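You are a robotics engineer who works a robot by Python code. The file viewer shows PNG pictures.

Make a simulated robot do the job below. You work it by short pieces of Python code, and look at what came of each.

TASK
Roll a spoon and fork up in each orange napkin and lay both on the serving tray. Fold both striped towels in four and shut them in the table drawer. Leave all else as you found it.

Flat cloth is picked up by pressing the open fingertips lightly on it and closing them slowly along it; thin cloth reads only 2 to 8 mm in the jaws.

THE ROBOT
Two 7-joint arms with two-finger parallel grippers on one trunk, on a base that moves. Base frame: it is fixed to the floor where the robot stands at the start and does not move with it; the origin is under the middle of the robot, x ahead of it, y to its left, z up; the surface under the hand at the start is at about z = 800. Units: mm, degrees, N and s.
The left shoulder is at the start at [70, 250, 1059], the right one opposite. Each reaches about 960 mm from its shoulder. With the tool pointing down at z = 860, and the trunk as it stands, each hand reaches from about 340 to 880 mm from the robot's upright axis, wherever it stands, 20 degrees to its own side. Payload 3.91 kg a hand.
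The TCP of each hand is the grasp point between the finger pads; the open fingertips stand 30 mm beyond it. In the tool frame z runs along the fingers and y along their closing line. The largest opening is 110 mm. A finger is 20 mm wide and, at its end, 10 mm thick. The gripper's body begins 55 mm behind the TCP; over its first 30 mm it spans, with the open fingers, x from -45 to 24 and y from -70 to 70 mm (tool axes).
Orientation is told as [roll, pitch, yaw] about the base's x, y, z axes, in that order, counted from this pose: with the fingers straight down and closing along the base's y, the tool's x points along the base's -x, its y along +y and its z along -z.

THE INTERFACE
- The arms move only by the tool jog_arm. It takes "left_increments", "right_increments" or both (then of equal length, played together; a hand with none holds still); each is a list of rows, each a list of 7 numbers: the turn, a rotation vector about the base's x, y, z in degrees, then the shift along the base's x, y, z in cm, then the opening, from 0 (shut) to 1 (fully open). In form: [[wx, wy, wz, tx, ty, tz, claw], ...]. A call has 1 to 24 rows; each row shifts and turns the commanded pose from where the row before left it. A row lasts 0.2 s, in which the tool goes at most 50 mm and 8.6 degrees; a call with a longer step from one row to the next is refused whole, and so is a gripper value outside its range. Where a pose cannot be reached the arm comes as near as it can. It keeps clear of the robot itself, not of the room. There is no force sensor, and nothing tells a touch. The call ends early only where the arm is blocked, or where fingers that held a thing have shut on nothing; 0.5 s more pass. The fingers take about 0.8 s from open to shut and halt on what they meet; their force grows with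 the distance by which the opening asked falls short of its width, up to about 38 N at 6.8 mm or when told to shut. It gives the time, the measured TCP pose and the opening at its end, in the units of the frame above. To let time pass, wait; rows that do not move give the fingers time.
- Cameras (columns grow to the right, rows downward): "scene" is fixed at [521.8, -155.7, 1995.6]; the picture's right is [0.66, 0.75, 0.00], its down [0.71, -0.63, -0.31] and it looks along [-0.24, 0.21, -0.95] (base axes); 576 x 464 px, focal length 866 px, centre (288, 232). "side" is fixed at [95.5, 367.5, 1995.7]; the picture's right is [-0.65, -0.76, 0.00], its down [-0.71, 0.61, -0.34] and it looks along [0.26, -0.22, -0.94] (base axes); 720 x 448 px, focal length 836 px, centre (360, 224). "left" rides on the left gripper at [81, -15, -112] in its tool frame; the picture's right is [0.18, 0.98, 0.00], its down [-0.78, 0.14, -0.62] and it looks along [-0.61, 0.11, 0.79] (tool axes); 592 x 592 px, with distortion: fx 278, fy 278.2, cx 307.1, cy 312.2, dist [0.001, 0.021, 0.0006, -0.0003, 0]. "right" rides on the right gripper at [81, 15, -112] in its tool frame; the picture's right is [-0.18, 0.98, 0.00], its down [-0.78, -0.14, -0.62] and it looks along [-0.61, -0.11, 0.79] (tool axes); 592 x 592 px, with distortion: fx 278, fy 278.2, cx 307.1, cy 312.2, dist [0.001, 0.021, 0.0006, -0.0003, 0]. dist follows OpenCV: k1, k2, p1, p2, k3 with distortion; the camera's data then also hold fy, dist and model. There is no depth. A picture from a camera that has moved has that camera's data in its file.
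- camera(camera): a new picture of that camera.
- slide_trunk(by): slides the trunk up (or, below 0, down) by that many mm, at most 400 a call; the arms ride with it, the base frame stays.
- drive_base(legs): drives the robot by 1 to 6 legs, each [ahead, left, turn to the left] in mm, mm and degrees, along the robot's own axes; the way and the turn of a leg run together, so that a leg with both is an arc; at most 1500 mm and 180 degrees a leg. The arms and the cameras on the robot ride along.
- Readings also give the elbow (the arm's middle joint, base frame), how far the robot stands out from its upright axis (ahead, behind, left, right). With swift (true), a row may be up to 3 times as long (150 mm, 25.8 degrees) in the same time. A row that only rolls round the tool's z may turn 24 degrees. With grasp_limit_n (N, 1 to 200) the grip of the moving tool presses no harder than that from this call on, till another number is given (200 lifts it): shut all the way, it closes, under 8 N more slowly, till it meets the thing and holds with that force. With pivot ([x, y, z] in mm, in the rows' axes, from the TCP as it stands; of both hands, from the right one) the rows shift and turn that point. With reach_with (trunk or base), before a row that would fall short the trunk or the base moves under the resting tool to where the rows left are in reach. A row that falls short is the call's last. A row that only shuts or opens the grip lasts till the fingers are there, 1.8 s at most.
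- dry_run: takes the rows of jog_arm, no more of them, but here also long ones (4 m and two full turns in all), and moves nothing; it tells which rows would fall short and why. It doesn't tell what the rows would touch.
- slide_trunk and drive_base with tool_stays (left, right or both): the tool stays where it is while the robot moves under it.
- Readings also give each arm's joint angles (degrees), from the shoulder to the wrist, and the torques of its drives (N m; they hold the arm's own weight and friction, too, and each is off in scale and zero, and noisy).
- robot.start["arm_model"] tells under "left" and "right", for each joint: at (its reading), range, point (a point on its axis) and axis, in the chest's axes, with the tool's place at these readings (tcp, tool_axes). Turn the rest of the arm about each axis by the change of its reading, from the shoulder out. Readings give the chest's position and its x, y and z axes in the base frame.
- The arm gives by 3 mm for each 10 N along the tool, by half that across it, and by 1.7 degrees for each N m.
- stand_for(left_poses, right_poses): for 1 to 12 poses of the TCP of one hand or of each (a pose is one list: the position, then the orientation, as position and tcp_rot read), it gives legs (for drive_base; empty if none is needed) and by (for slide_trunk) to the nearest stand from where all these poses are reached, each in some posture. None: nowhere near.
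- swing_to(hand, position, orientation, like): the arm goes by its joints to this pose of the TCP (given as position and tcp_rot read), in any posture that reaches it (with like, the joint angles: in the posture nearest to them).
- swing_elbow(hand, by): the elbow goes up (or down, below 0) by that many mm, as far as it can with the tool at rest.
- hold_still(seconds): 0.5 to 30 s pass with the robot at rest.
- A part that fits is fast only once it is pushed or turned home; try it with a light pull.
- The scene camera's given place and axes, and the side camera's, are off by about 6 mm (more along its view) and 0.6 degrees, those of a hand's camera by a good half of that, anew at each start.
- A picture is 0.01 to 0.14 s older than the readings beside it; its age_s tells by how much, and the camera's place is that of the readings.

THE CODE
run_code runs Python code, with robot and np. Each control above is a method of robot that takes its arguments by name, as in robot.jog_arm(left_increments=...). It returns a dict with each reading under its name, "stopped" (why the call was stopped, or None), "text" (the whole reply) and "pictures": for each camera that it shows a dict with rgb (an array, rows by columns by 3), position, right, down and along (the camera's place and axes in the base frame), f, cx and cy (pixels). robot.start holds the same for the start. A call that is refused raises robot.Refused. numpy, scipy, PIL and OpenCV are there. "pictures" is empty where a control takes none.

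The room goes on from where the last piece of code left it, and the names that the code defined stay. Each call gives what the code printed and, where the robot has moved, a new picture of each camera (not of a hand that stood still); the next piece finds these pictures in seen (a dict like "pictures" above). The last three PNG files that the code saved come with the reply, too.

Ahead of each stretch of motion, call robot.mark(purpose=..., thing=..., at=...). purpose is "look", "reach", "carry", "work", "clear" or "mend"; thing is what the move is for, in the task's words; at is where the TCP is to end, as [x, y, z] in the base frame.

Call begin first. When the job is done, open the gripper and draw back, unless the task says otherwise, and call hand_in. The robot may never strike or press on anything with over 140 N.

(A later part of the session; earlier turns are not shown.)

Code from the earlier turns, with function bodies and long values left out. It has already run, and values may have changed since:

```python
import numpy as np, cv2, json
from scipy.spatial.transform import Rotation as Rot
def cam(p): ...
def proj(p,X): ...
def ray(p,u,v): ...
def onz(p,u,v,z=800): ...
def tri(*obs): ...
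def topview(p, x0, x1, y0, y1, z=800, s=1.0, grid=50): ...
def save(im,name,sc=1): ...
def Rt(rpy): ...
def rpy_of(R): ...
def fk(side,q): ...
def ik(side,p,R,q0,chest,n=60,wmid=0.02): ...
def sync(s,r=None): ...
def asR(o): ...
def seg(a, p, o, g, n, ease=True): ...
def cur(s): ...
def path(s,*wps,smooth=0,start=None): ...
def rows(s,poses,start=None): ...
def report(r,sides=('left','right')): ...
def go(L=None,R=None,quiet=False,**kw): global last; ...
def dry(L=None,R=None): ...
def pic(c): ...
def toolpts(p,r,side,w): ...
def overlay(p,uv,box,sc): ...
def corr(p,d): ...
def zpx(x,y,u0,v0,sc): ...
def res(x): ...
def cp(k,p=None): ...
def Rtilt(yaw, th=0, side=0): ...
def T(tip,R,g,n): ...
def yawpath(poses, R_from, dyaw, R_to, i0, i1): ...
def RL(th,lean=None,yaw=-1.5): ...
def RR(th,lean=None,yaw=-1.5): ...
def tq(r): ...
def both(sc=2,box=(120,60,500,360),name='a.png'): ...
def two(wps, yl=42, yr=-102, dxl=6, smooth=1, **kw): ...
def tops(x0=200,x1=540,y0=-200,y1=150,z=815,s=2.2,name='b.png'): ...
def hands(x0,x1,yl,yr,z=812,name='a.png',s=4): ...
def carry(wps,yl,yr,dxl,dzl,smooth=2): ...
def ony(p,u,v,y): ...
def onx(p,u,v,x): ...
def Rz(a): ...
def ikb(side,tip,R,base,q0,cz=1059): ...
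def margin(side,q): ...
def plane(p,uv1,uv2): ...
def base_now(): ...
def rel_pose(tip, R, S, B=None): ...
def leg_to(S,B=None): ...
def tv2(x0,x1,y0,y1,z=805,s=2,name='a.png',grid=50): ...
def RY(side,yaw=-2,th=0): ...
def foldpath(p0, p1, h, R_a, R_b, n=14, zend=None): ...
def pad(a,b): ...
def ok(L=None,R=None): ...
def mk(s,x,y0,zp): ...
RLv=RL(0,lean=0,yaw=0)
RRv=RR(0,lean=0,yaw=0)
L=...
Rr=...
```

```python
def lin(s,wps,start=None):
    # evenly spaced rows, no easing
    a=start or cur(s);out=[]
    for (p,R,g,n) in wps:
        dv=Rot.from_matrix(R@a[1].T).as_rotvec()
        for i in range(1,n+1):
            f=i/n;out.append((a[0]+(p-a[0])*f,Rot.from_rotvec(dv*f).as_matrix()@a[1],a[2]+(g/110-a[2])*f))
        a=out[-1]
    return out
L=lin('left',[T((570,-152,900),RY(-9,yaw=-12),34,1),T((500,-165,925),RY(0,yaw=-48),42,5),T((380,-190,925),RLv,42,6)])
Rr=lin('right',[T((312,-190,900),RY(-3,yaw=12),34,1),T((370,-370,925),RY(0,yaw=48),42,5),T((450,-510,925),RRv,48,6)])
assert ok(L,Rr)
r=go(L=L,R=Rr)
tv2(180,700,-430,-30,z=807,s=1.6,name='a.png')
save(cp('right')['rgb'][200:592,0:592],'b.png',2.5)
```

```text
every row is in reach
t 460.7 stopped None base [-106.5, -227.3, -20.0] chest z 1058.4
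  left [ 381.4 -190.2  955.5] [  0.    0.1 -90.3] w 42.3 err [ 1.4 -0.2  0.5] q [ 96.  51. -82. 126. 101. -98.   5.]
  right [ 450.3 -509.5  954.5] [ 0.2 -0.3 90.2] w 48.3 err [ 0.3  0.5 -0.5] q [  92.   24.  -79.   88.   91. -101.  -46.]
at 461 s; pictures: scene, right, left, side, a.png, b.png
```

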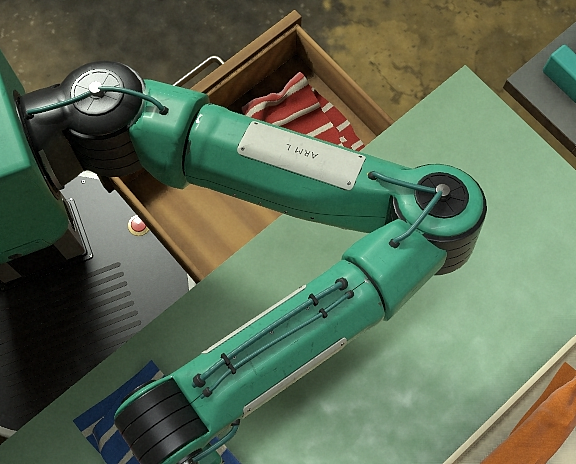

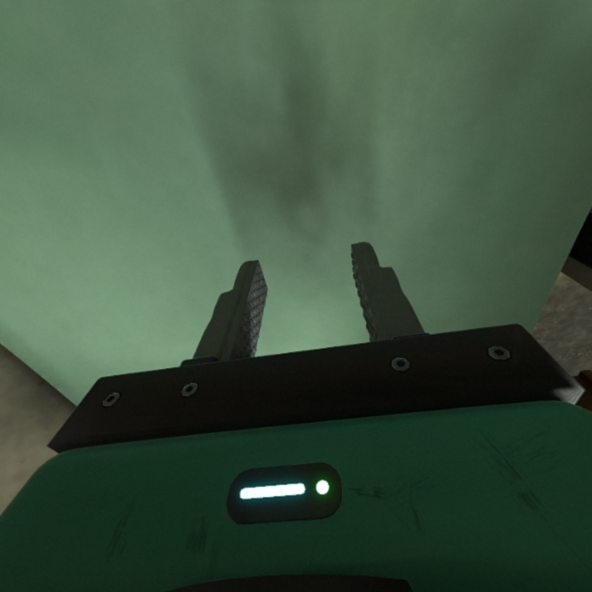

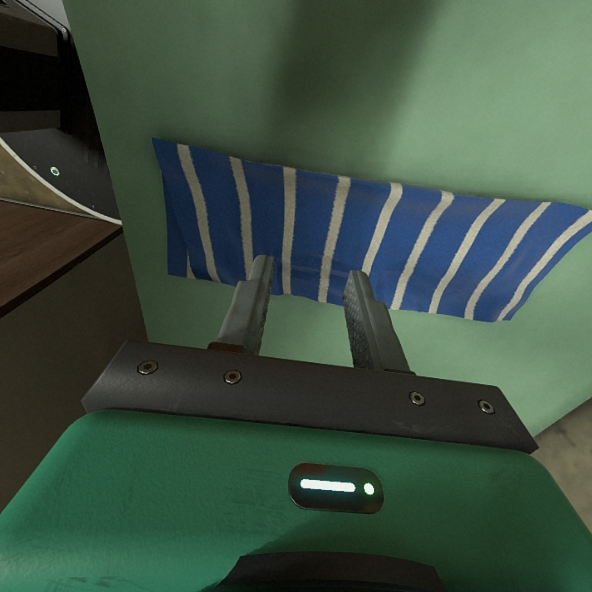

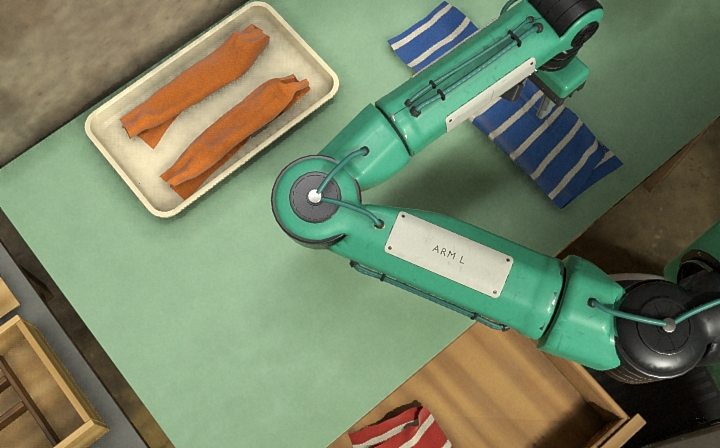

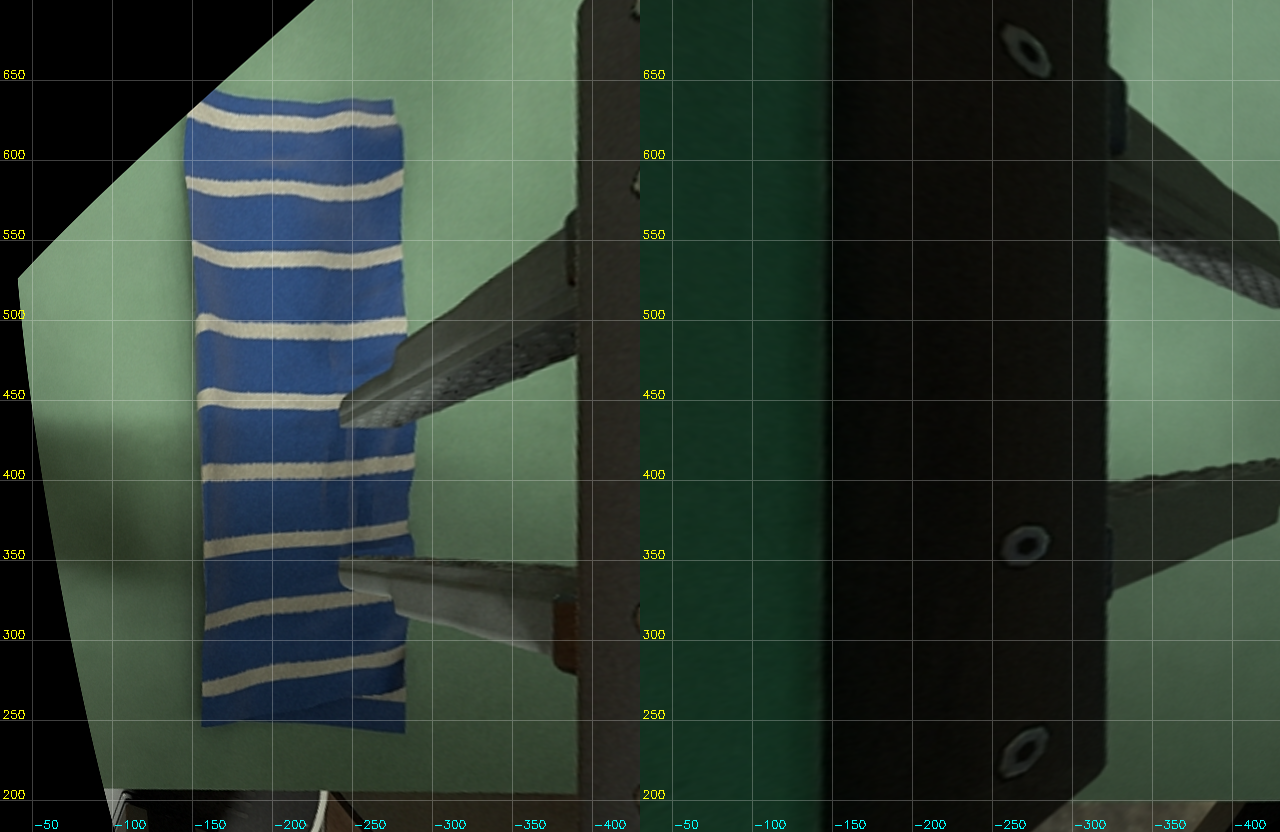

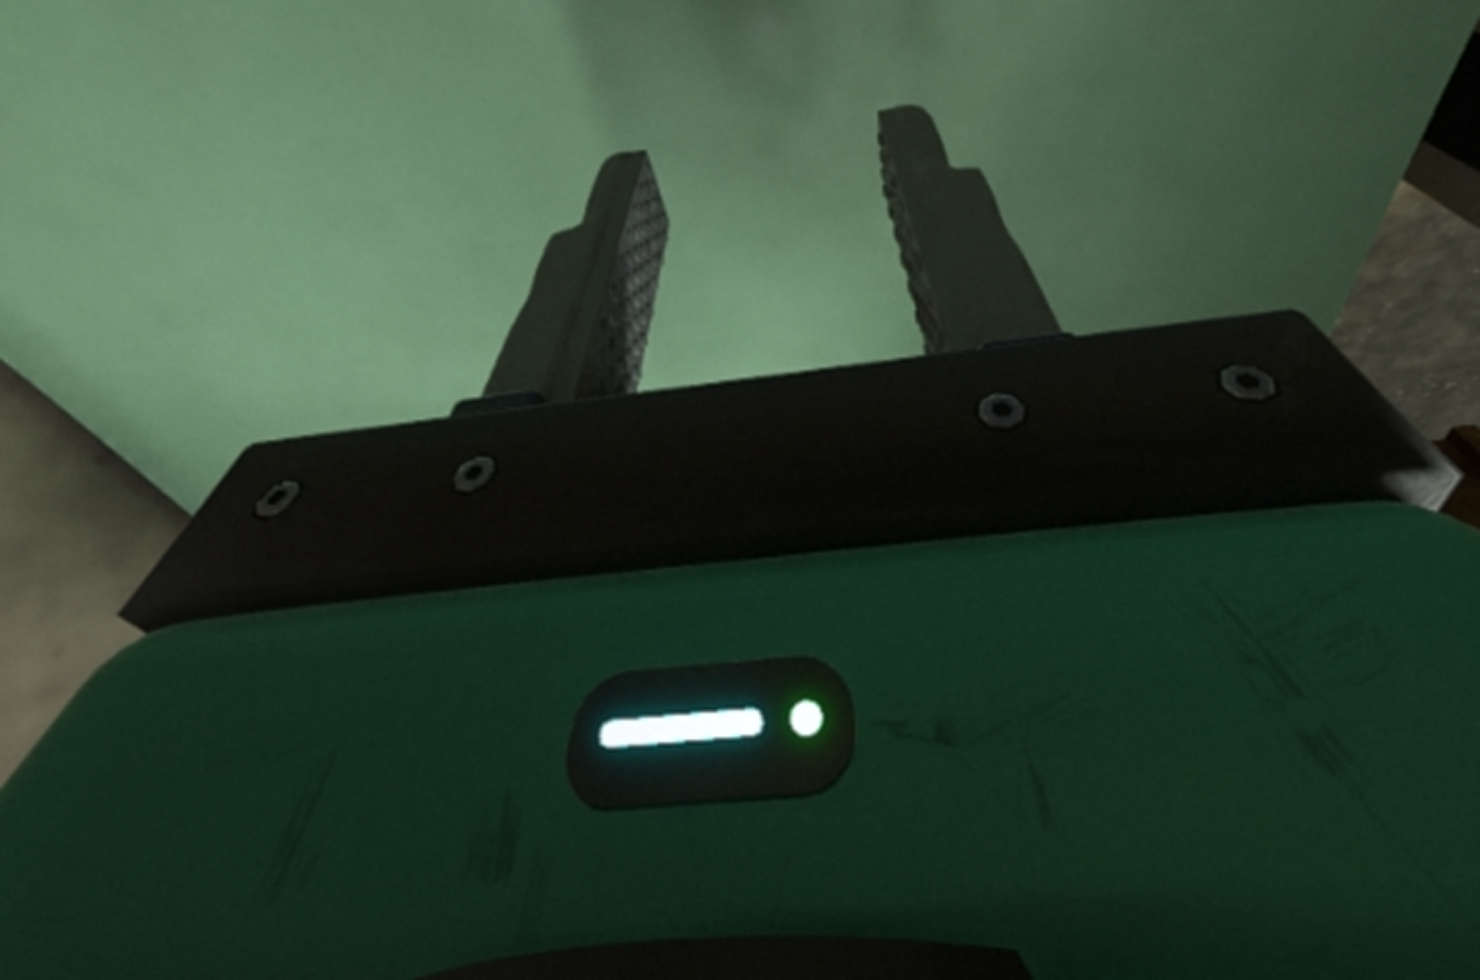

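```python
robot.mark(purpose='reach',thing='blue striped towel',at=[263,-217,831])
Rn=RL(2.5,lean=0,yaw=0)
L=path('left',T((285,-212,875),RL(1.5,lean=0,yaw=0),42,3),T((264,-217,835),Rn,42,2),T((263.5,-217,815),Rn,42,2),smooth=1)
assert ok(L,None)
r=go(L=L)
save(topview(cp('left'),190,380,-330,-110,z=806,s=4,grid=10),'a.png')
```

```text
every row is in reach
t 462.4 stopped None base [-106.5, -227.3, -20.0] chest z 1059.1
  left [ 263.1 -217.   845.3] [  2.2   0.  -90.2] w 42.3 err [0.9 0.  0.3] q [ 87.  41. -92. 142.  83. -91.  30.]
at 462 s; pictures: scene, left, side, a.png
```

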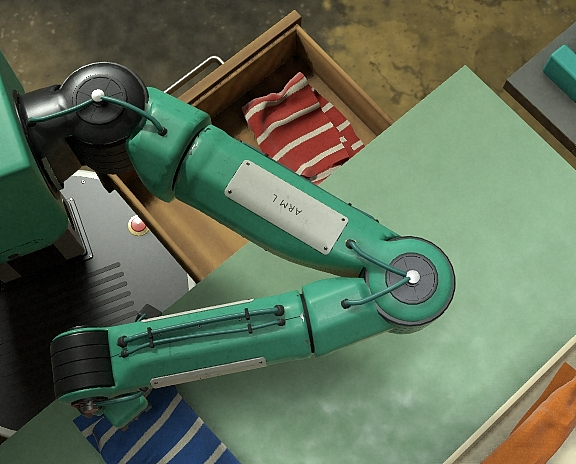

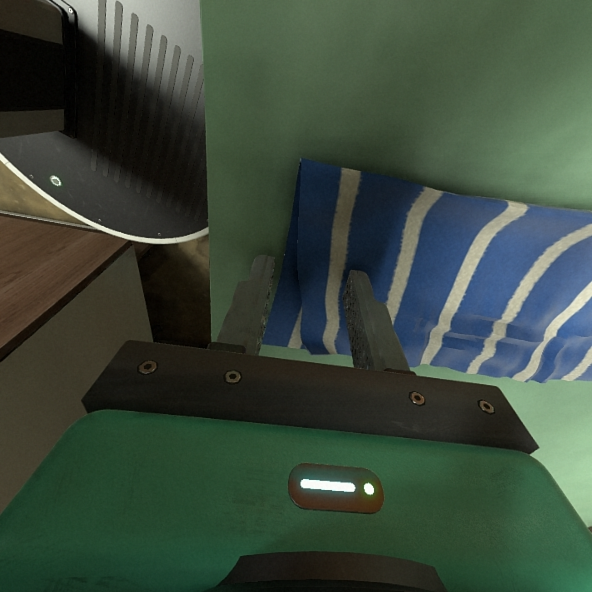

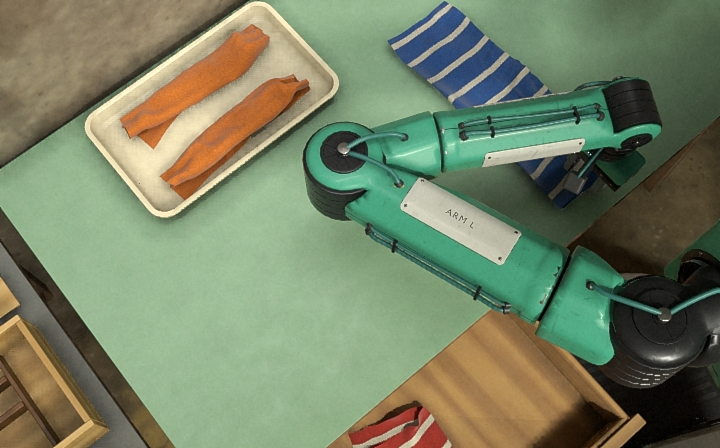

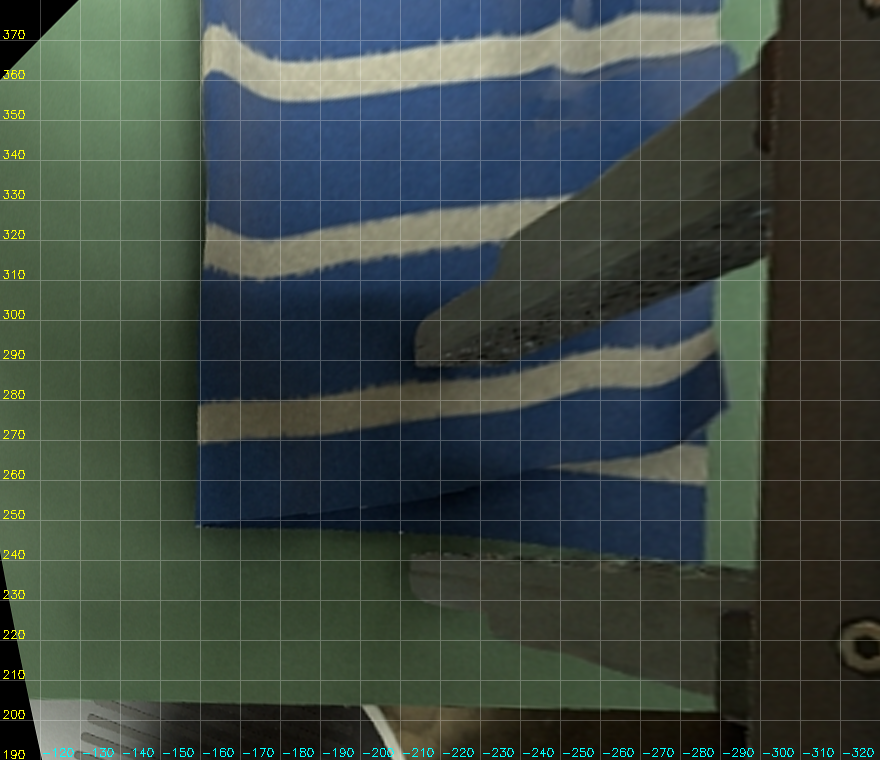

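```python
im=cp('left')['rgb'][190:400,380:592].astype(np.float32)
im=np.clip((im-im.min())*1.4,0,255).astype(np.uint8)
save(im,'a.png',5)
save(topview(cp('side'),220,680,-330,-110,z=806,s=2.4,grid=0),'b.png')
```

```text
at 462 s; pictures: a.png, b.png
```

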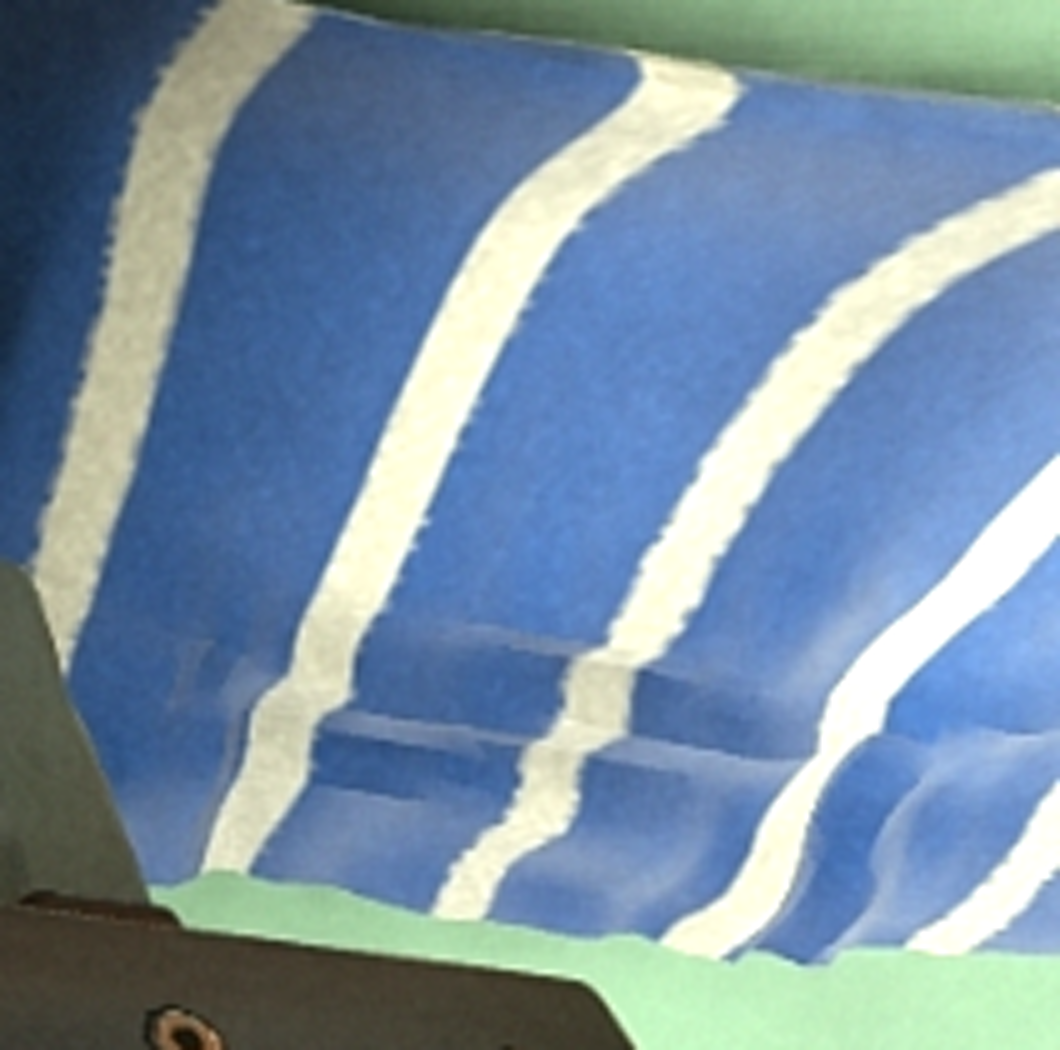

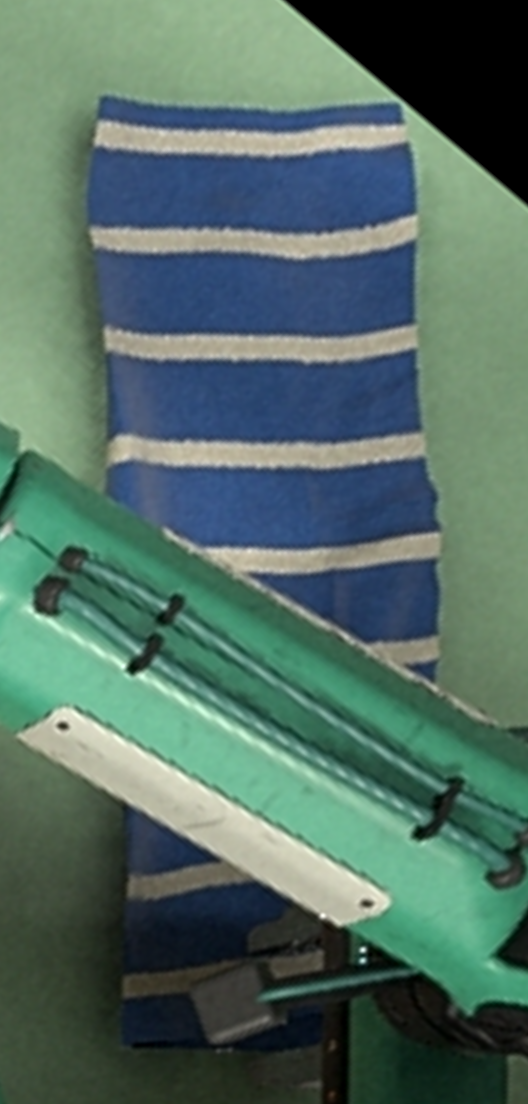

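```python
robot.mark(purpose='work',thing='blue striped towel',at=[278,-217,830])
Rn2=RL(7.5,lean=0,yaw=0)
L=path('left',T((262.5,-217,800.2),Rn,42,2),T((281,-217,800.0),Rn2,0,10),T((281,-217,800.0),Rn2,0,1))
r=go(L=L)
save(cp('left')['rgb'][120:400,180:460],'a.png',3.5)
```

```text
t 465.1 stopped None base [-106.5, -227.4, -20.0] chest z 1059.1
  left [ 277.3 -217.7  832.6] [  7.3   0.  -90.5] w 3.0 err [ 0.2 -0.7  2.9] q [ 86.  41. -94. 142.  76. -92.  30.]
at 465 s; pictures: scene, left, side, a.png
```

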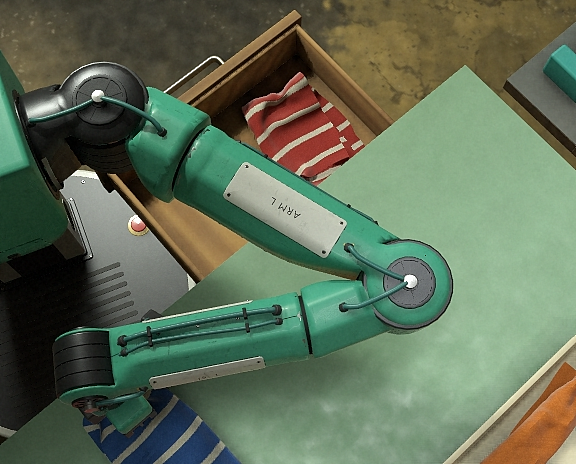

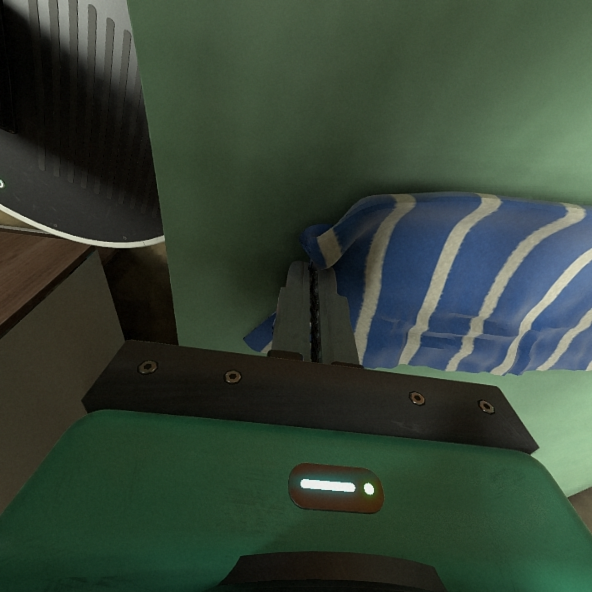

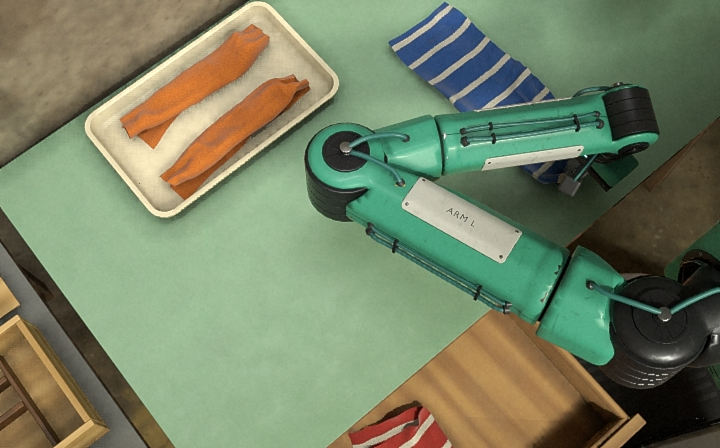

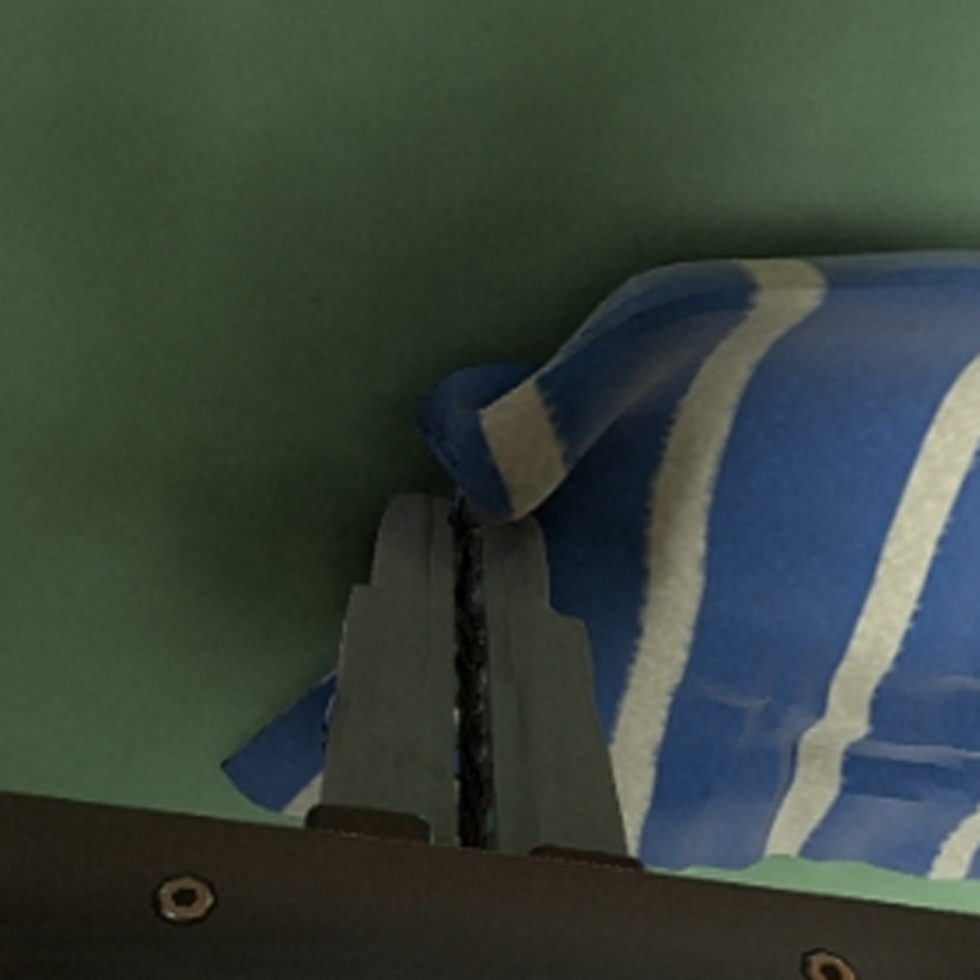

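```python
robot.mark(purpose='work',thing='blue striped towel',at=[445,-217,975])
L=path('left',T((290,-217,818),RL(6,lean=0,yaw=0),0,1),T((360,-217,885),RL(0,lean=0,yaw=0),0,3),T((436,-217,946),RL(-12,lean=0,yaw=0),0,4),smooth=1)
L2=path('left',T((603,-215,826),RL(-30,lean=0,yaw=0),0,7),T((619,-215,821),RL(-40,lean=0,yaw=0),0,2),start=L[-1])
assert ok(L+L2,None)
r=go(L=L)
save(cp('left')['rgb'][60:400,150:592],'a.png',2.5)
save(cp('side')['rgb'][0:240,370:660],'c.png',4)
```

```text
every row is in reach
t 467.3 stopped None base [-106.5, -227.3, -20.0] chest z 1059.1
  left [ 444.2 -216.9  976.1] [-12.4  -0.3 -90.4] w 2.4 err [2.  0.1 0.8] q [  96.   45.  -82.  106.  110. -102.   -6.]
at 468 s; pictures: scene, left, side, a.png, c.png
```

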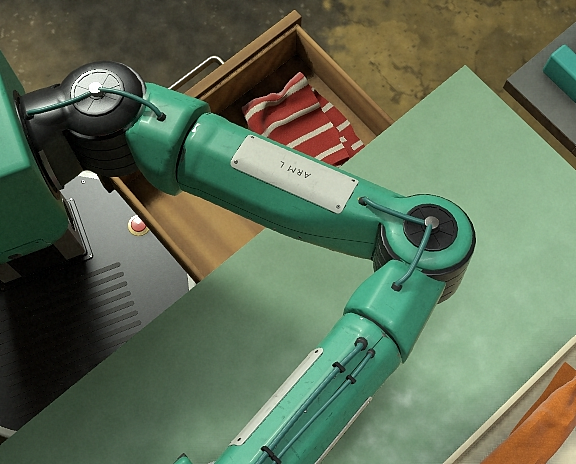

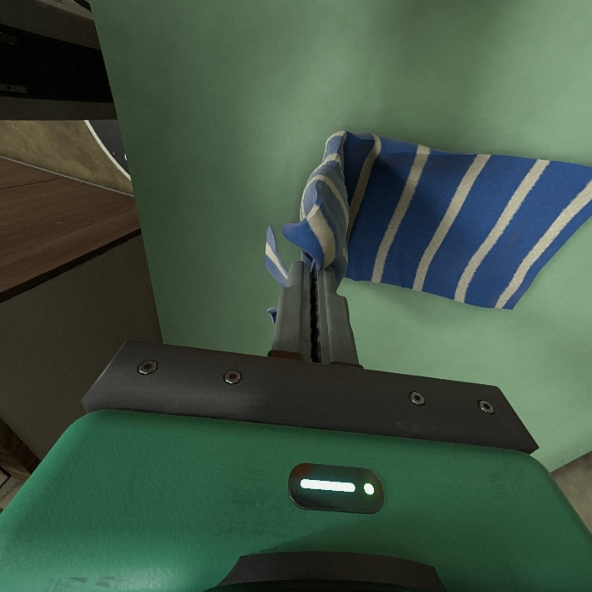

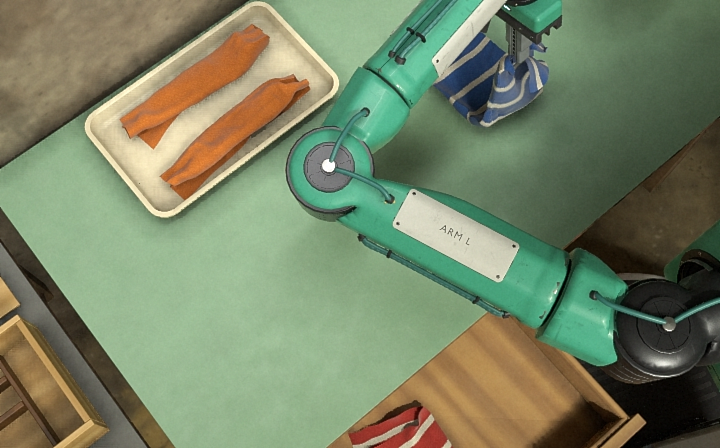

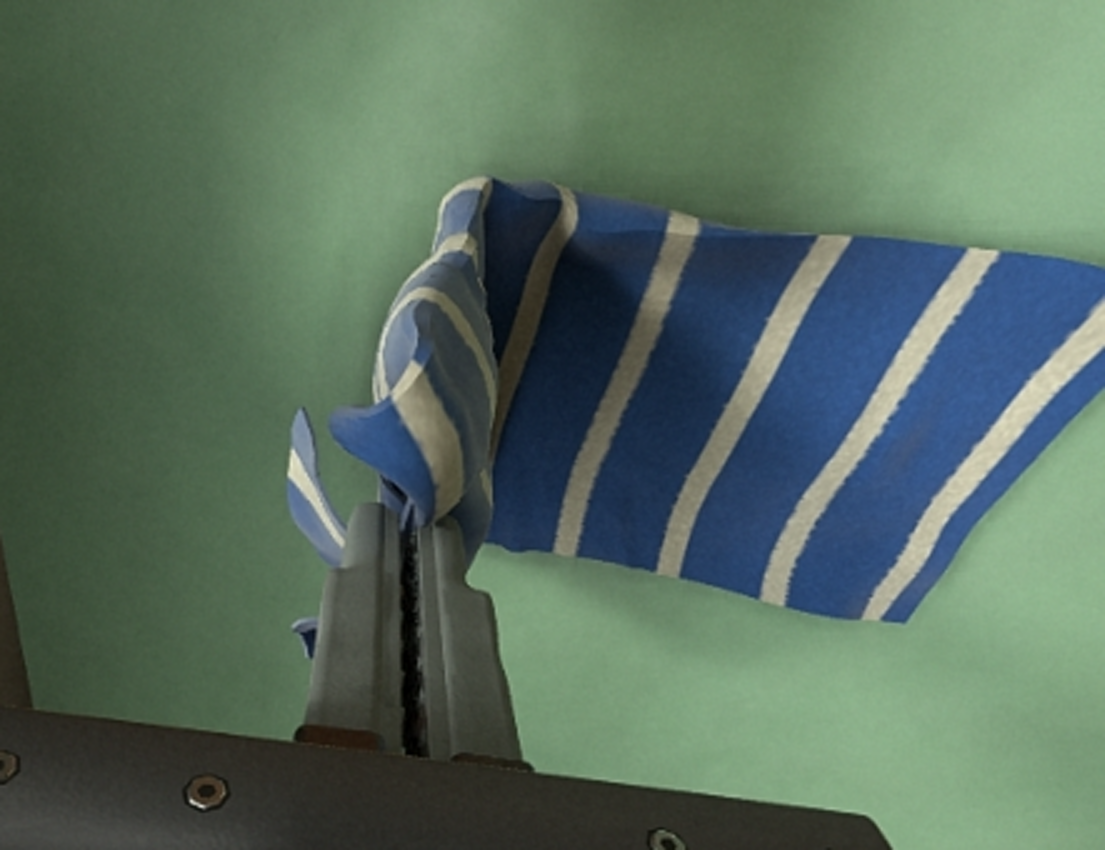

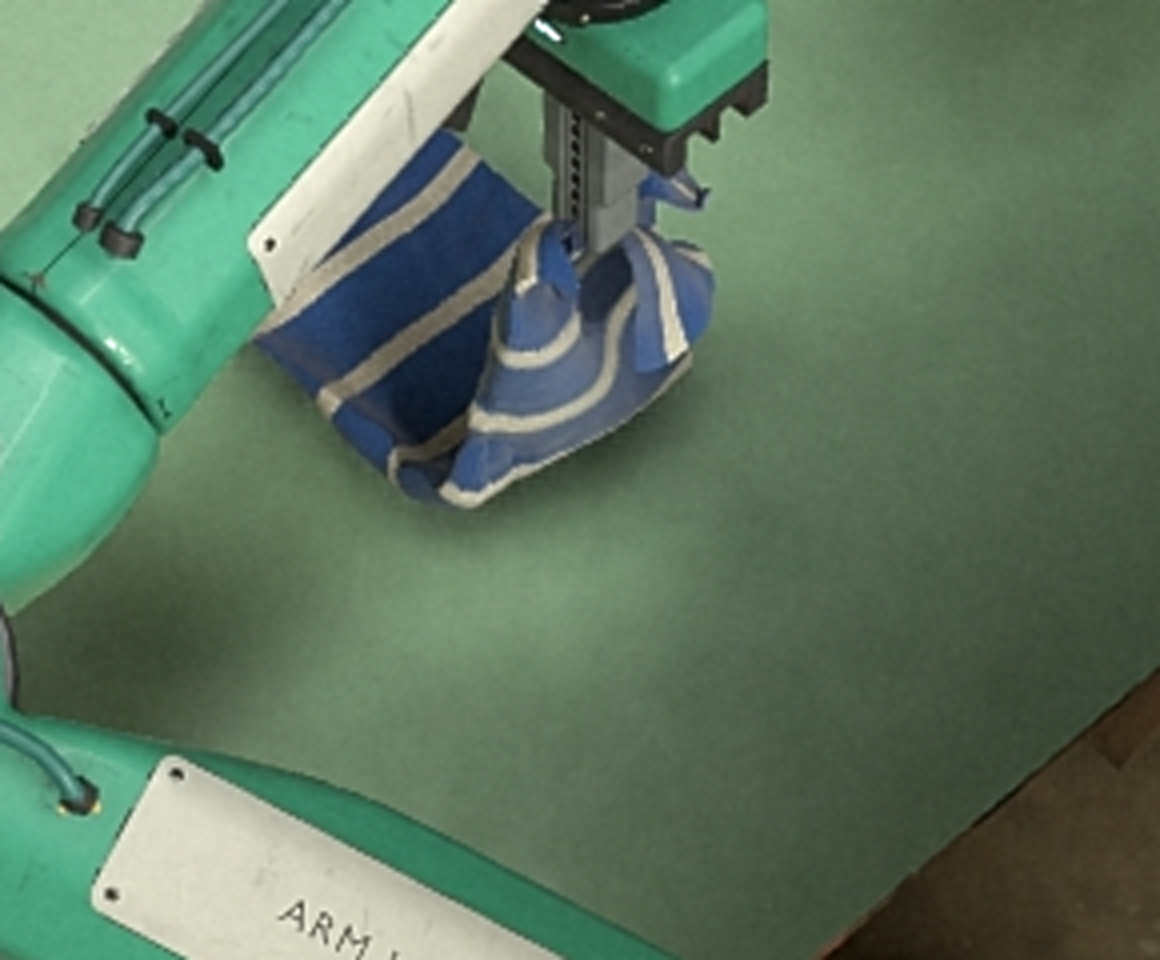

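```python
save(topview(cp('left'),380,700,-340,-100,z=806,s=3,grid=20),'a.png')
```

```text
at 469 s; pictures: a.png
```

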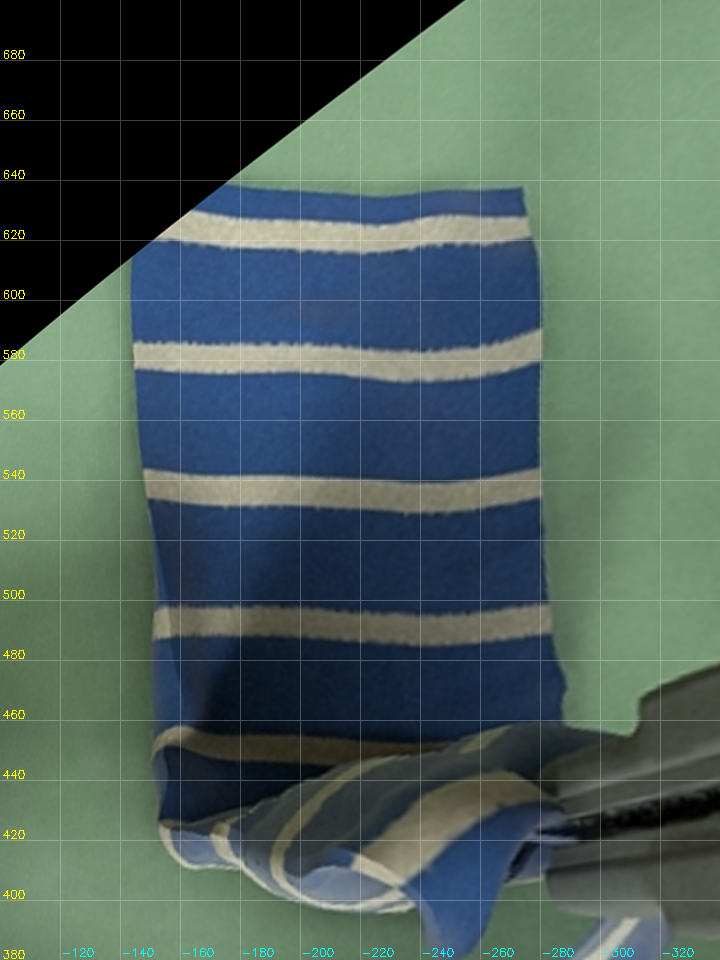

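```python
robot.mark(purpose='work',thing='blue striped towel',at=[630,-208,845])
L=path('left',T((590,-209,832),RL(-36,lean=0,yaw=0),0,7),T((608,-208,823),RL(-44,lean=0,yaw=0),0,2),smooth=1)
assert ok(L,None)
r=go(L=L)
save(cp('left')['rgb'][60:400,60:502],'a.png',2.5)
save(cp('side')['rgb'][0:200,370:600],'c.png',5)
```

```text
every row is in reach
t 471.5 stopped None base [-106.5, -227.4, -20.0] chest z 1058.1
  left [ 629.9 -207.9  844.6] [-44.1  -0.4 -90. ] w 2.4 err [1.1 0.1 0. ] q [  92.   21. -114.   36.  135. -114.  -55.]
at 472 s; pictures: scene, left, side, a.png, c.png
```

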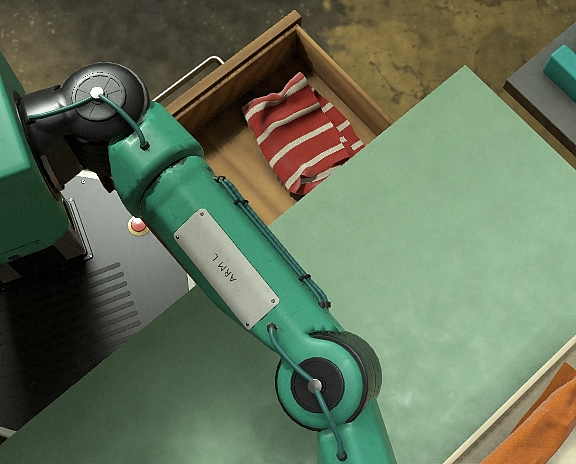

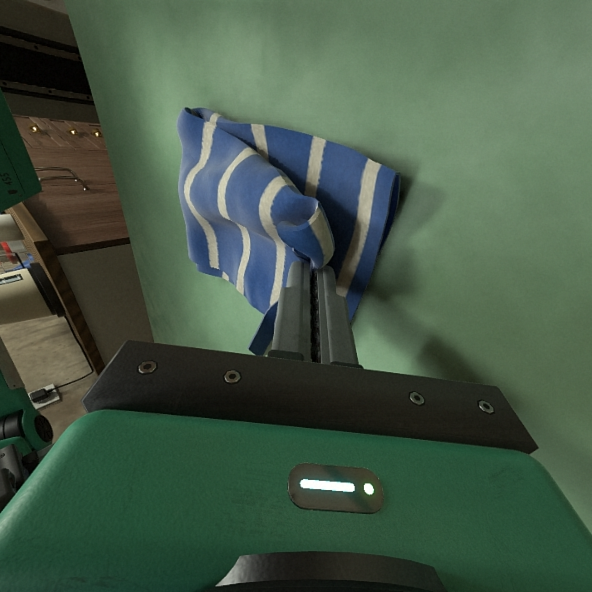

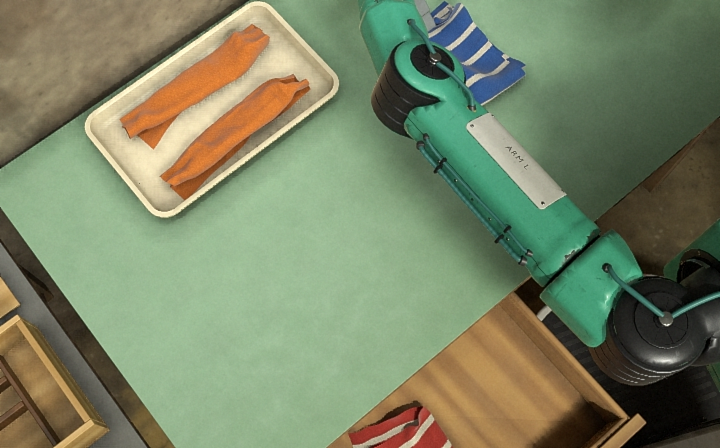

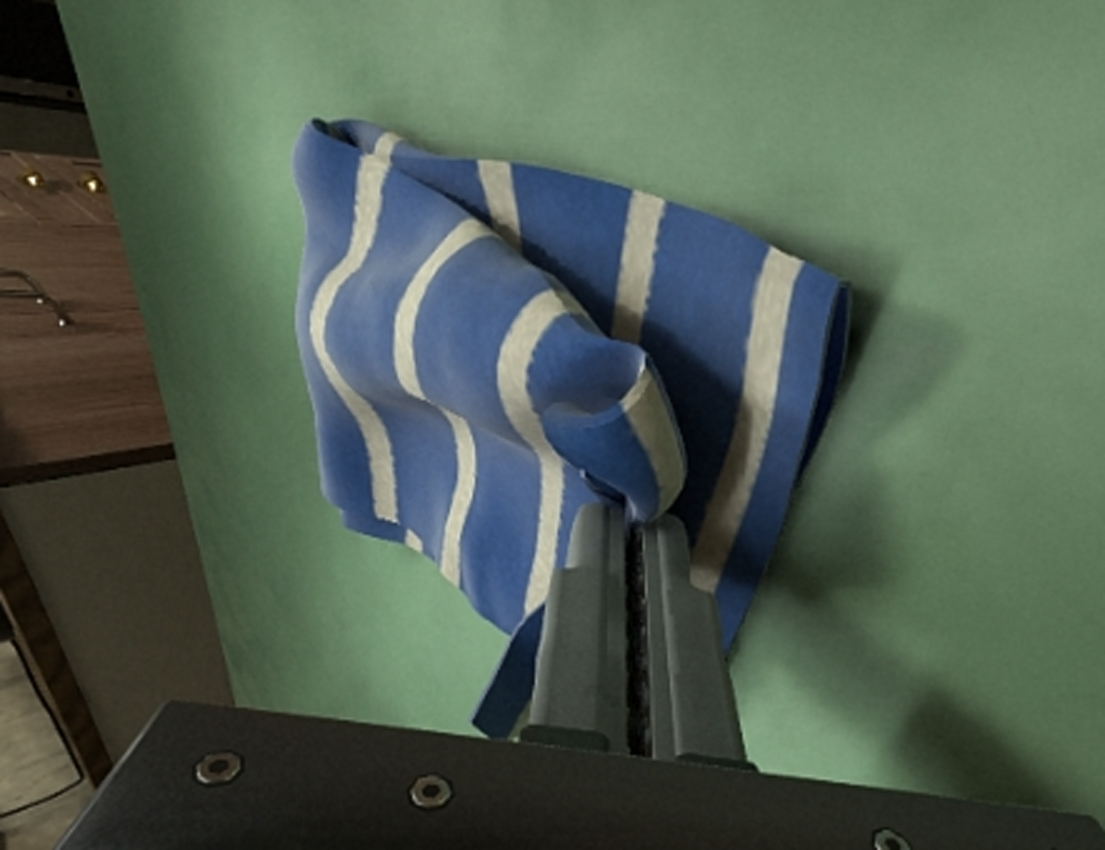

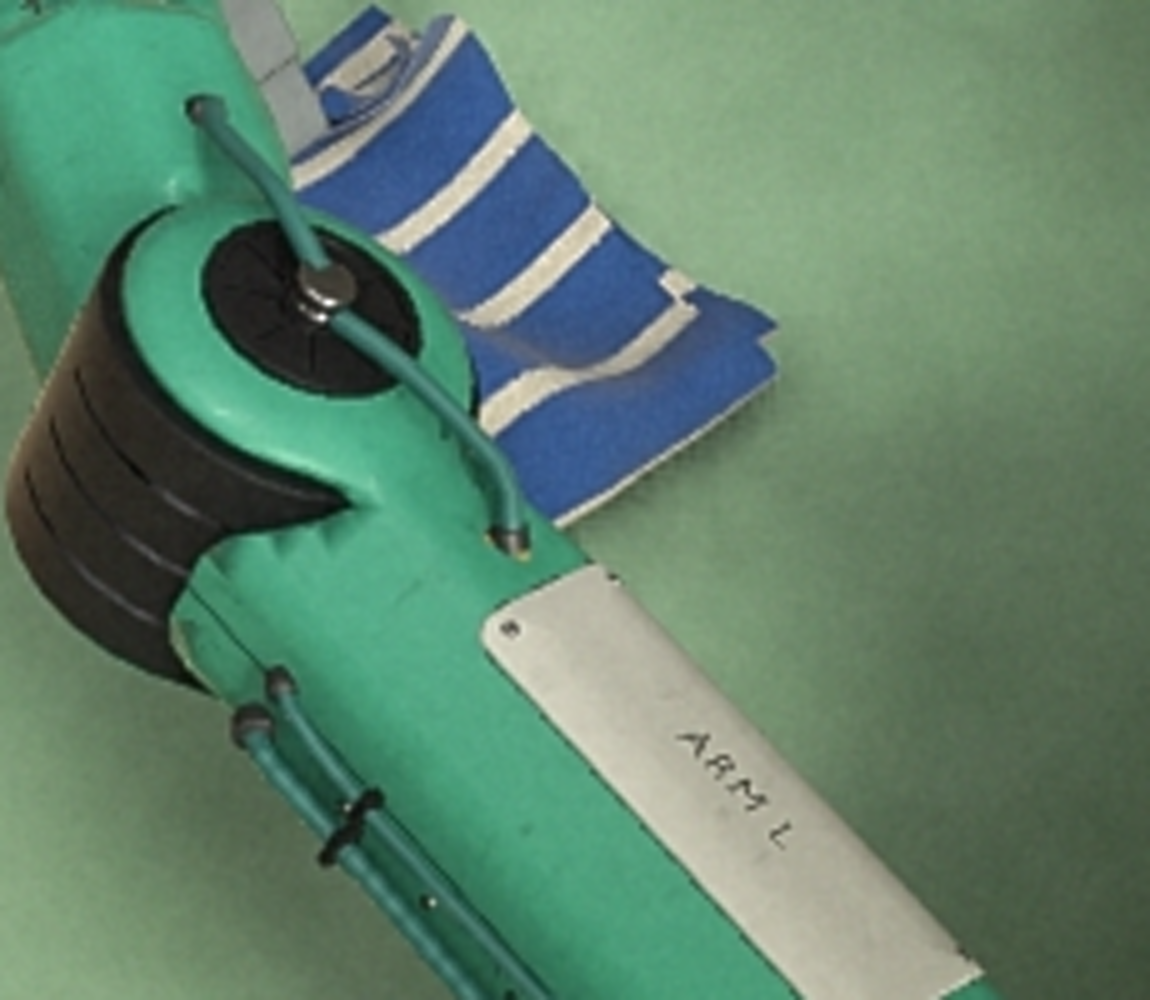

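```python
robot.mark(purpose='clear',thing='blue striped towel',at=[600,-170,960])
L=path('left',T((610,-208,825),RL(-42,lean=0,yaw=0),20,2),T((632,-208,832),RL(-33,lean=0,yaw=0),20,2),T((645,-208,862),RL(-22,lean=0,yaw=0),24,2),T((600,-170,930),RL(0,lean=0,yaw=0),24,4))
assert ok(L,None)
r=go(L=L)
save(topview(cp('left'),380,700,-340,-100,z=812,s=3,grid=20),'a.png')
save(cp('side')['rgb'][0:200,370:600],'c.png',5)
```

```text
every row is in reach
t 474.1 stopped None base [-106.5, -227.4, -20.0] chest z 1058.7
  left [ 600.3 -170.5  959.9] [ -0.3   0.1 -90.5] w 24.3 err [ 0.3 -0.5 -0.1] q [ 118.   42. -119.   88.  111.  -82.  -32.]
at 474 s; pictures: scene, left, side, a.png, c.png
```

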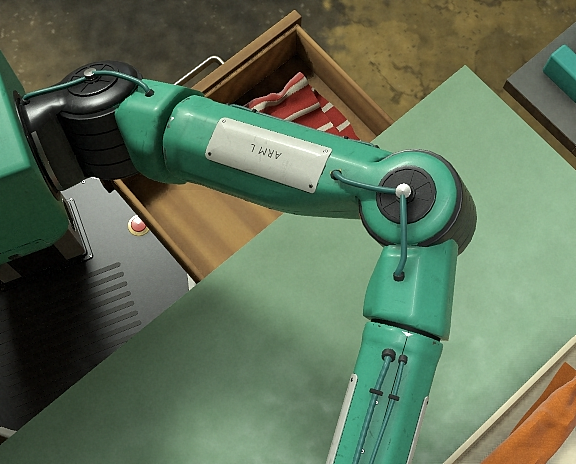

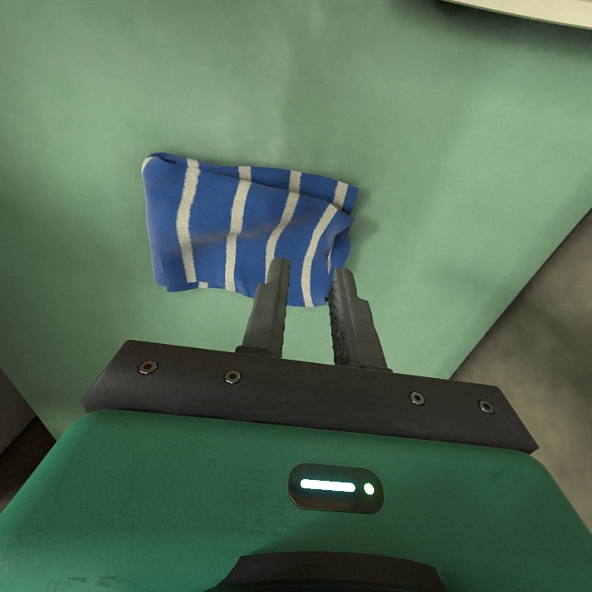

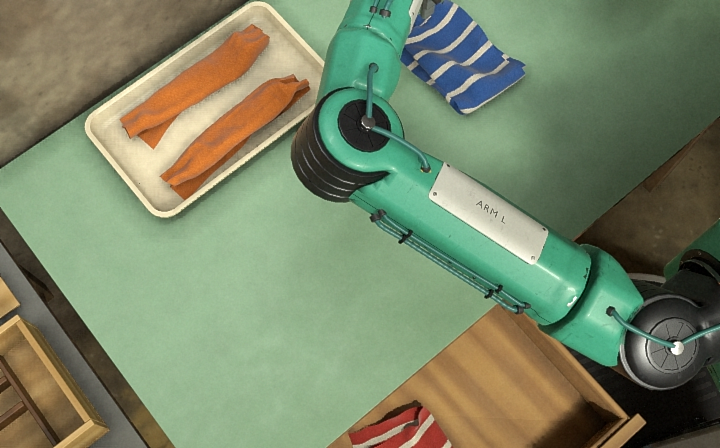

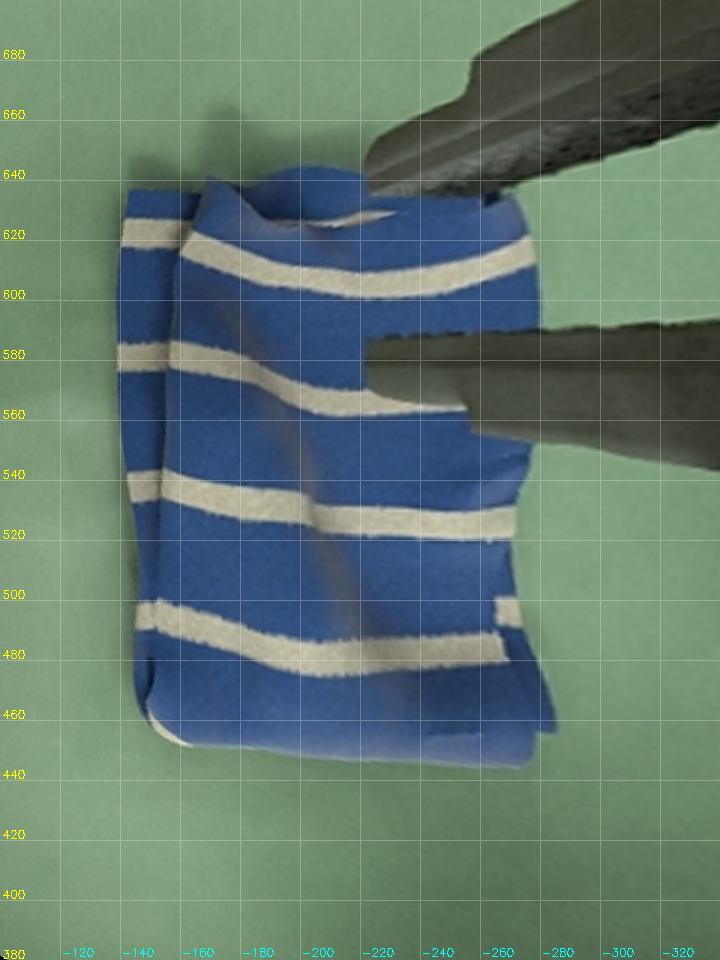

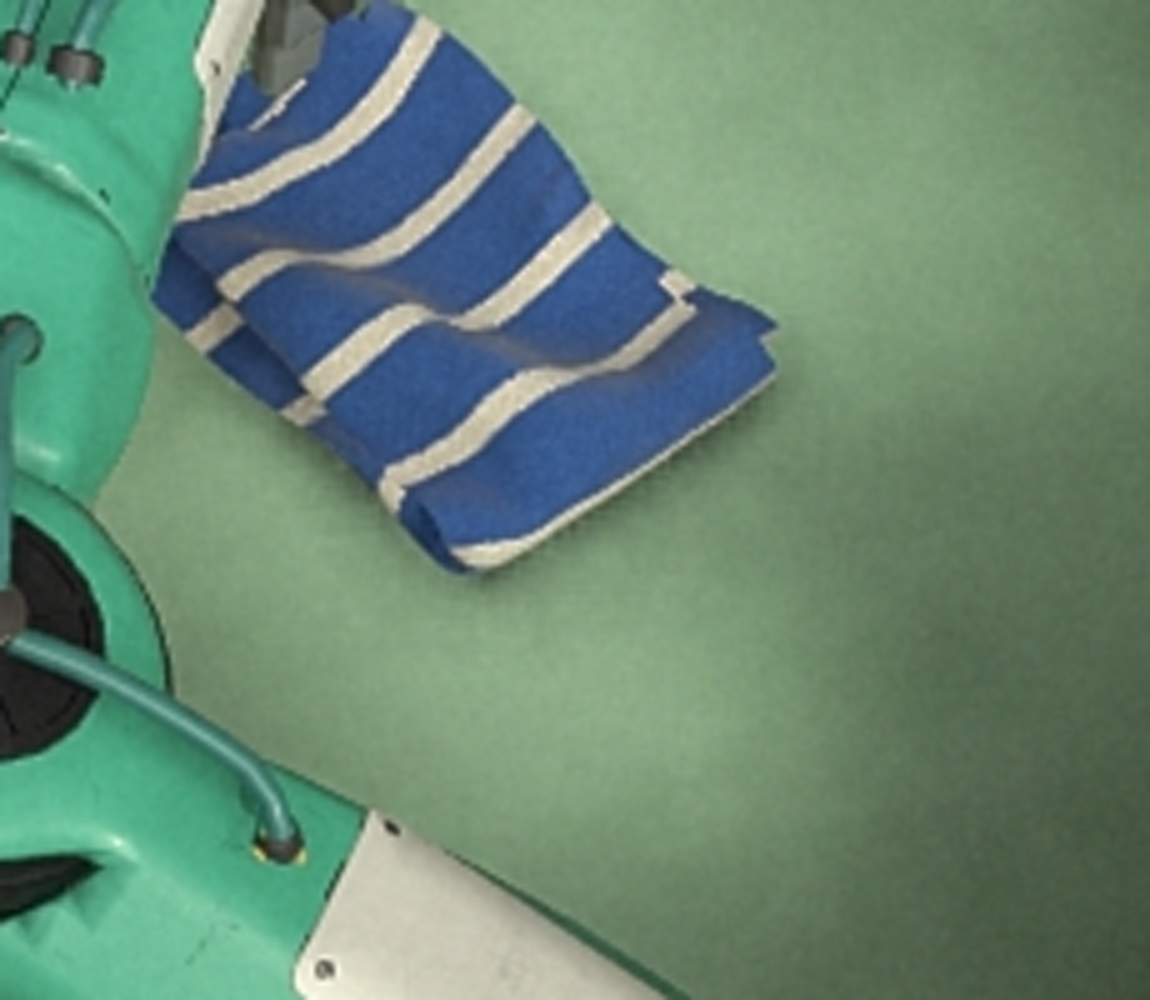

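```python
robot.mark(purpose='reach',thing='blue striped towel',at=[458,-211,868])
Rs=RR(5,lean=0,yaw=0)
L=path('left',T((385,105,1000),RLv,24,10))
Rr=path('right',T((455,-235,890),RR(3,lean=0,yaw=0),48,8),T((460,-211,838),Rs,48,3),smooth=1)
assert ok(L,Rr)
r=go(L=L,R=Rr)
save(topview(cp('right'),380,700,-340,-100,z=812,s=3,grid=20),'a.png')
save(np.hstack([topview(cp('scene'),-100,260,-60,400,z=692,s=1.5),topview(cp('side'),-100,260,-60,400,z=692,s=1.5)]),'c.png')
```

```text
every row is in reach
t 478.1 stopped None base [-106.5, -227.3, -20.0] chest z 1058.4
  left [ 386.2  104.5 1030.2] [ -0.1   0.1 -90.3] w 24.3 err [ 1.2 -0.5  0.2] q [ 116.   93.  -86.  124.  107. -116.  -35.]
  right [ 457.3 -210.8  867.6] [-5.  -0.1 89.9] w 48.3 err [-0.1  0.2 -0.3] q [ 87.  -9. -86.  78.  81. -91. -24.]
at 478 s; pictures: scene, right, left, side, a.png, c.png
```

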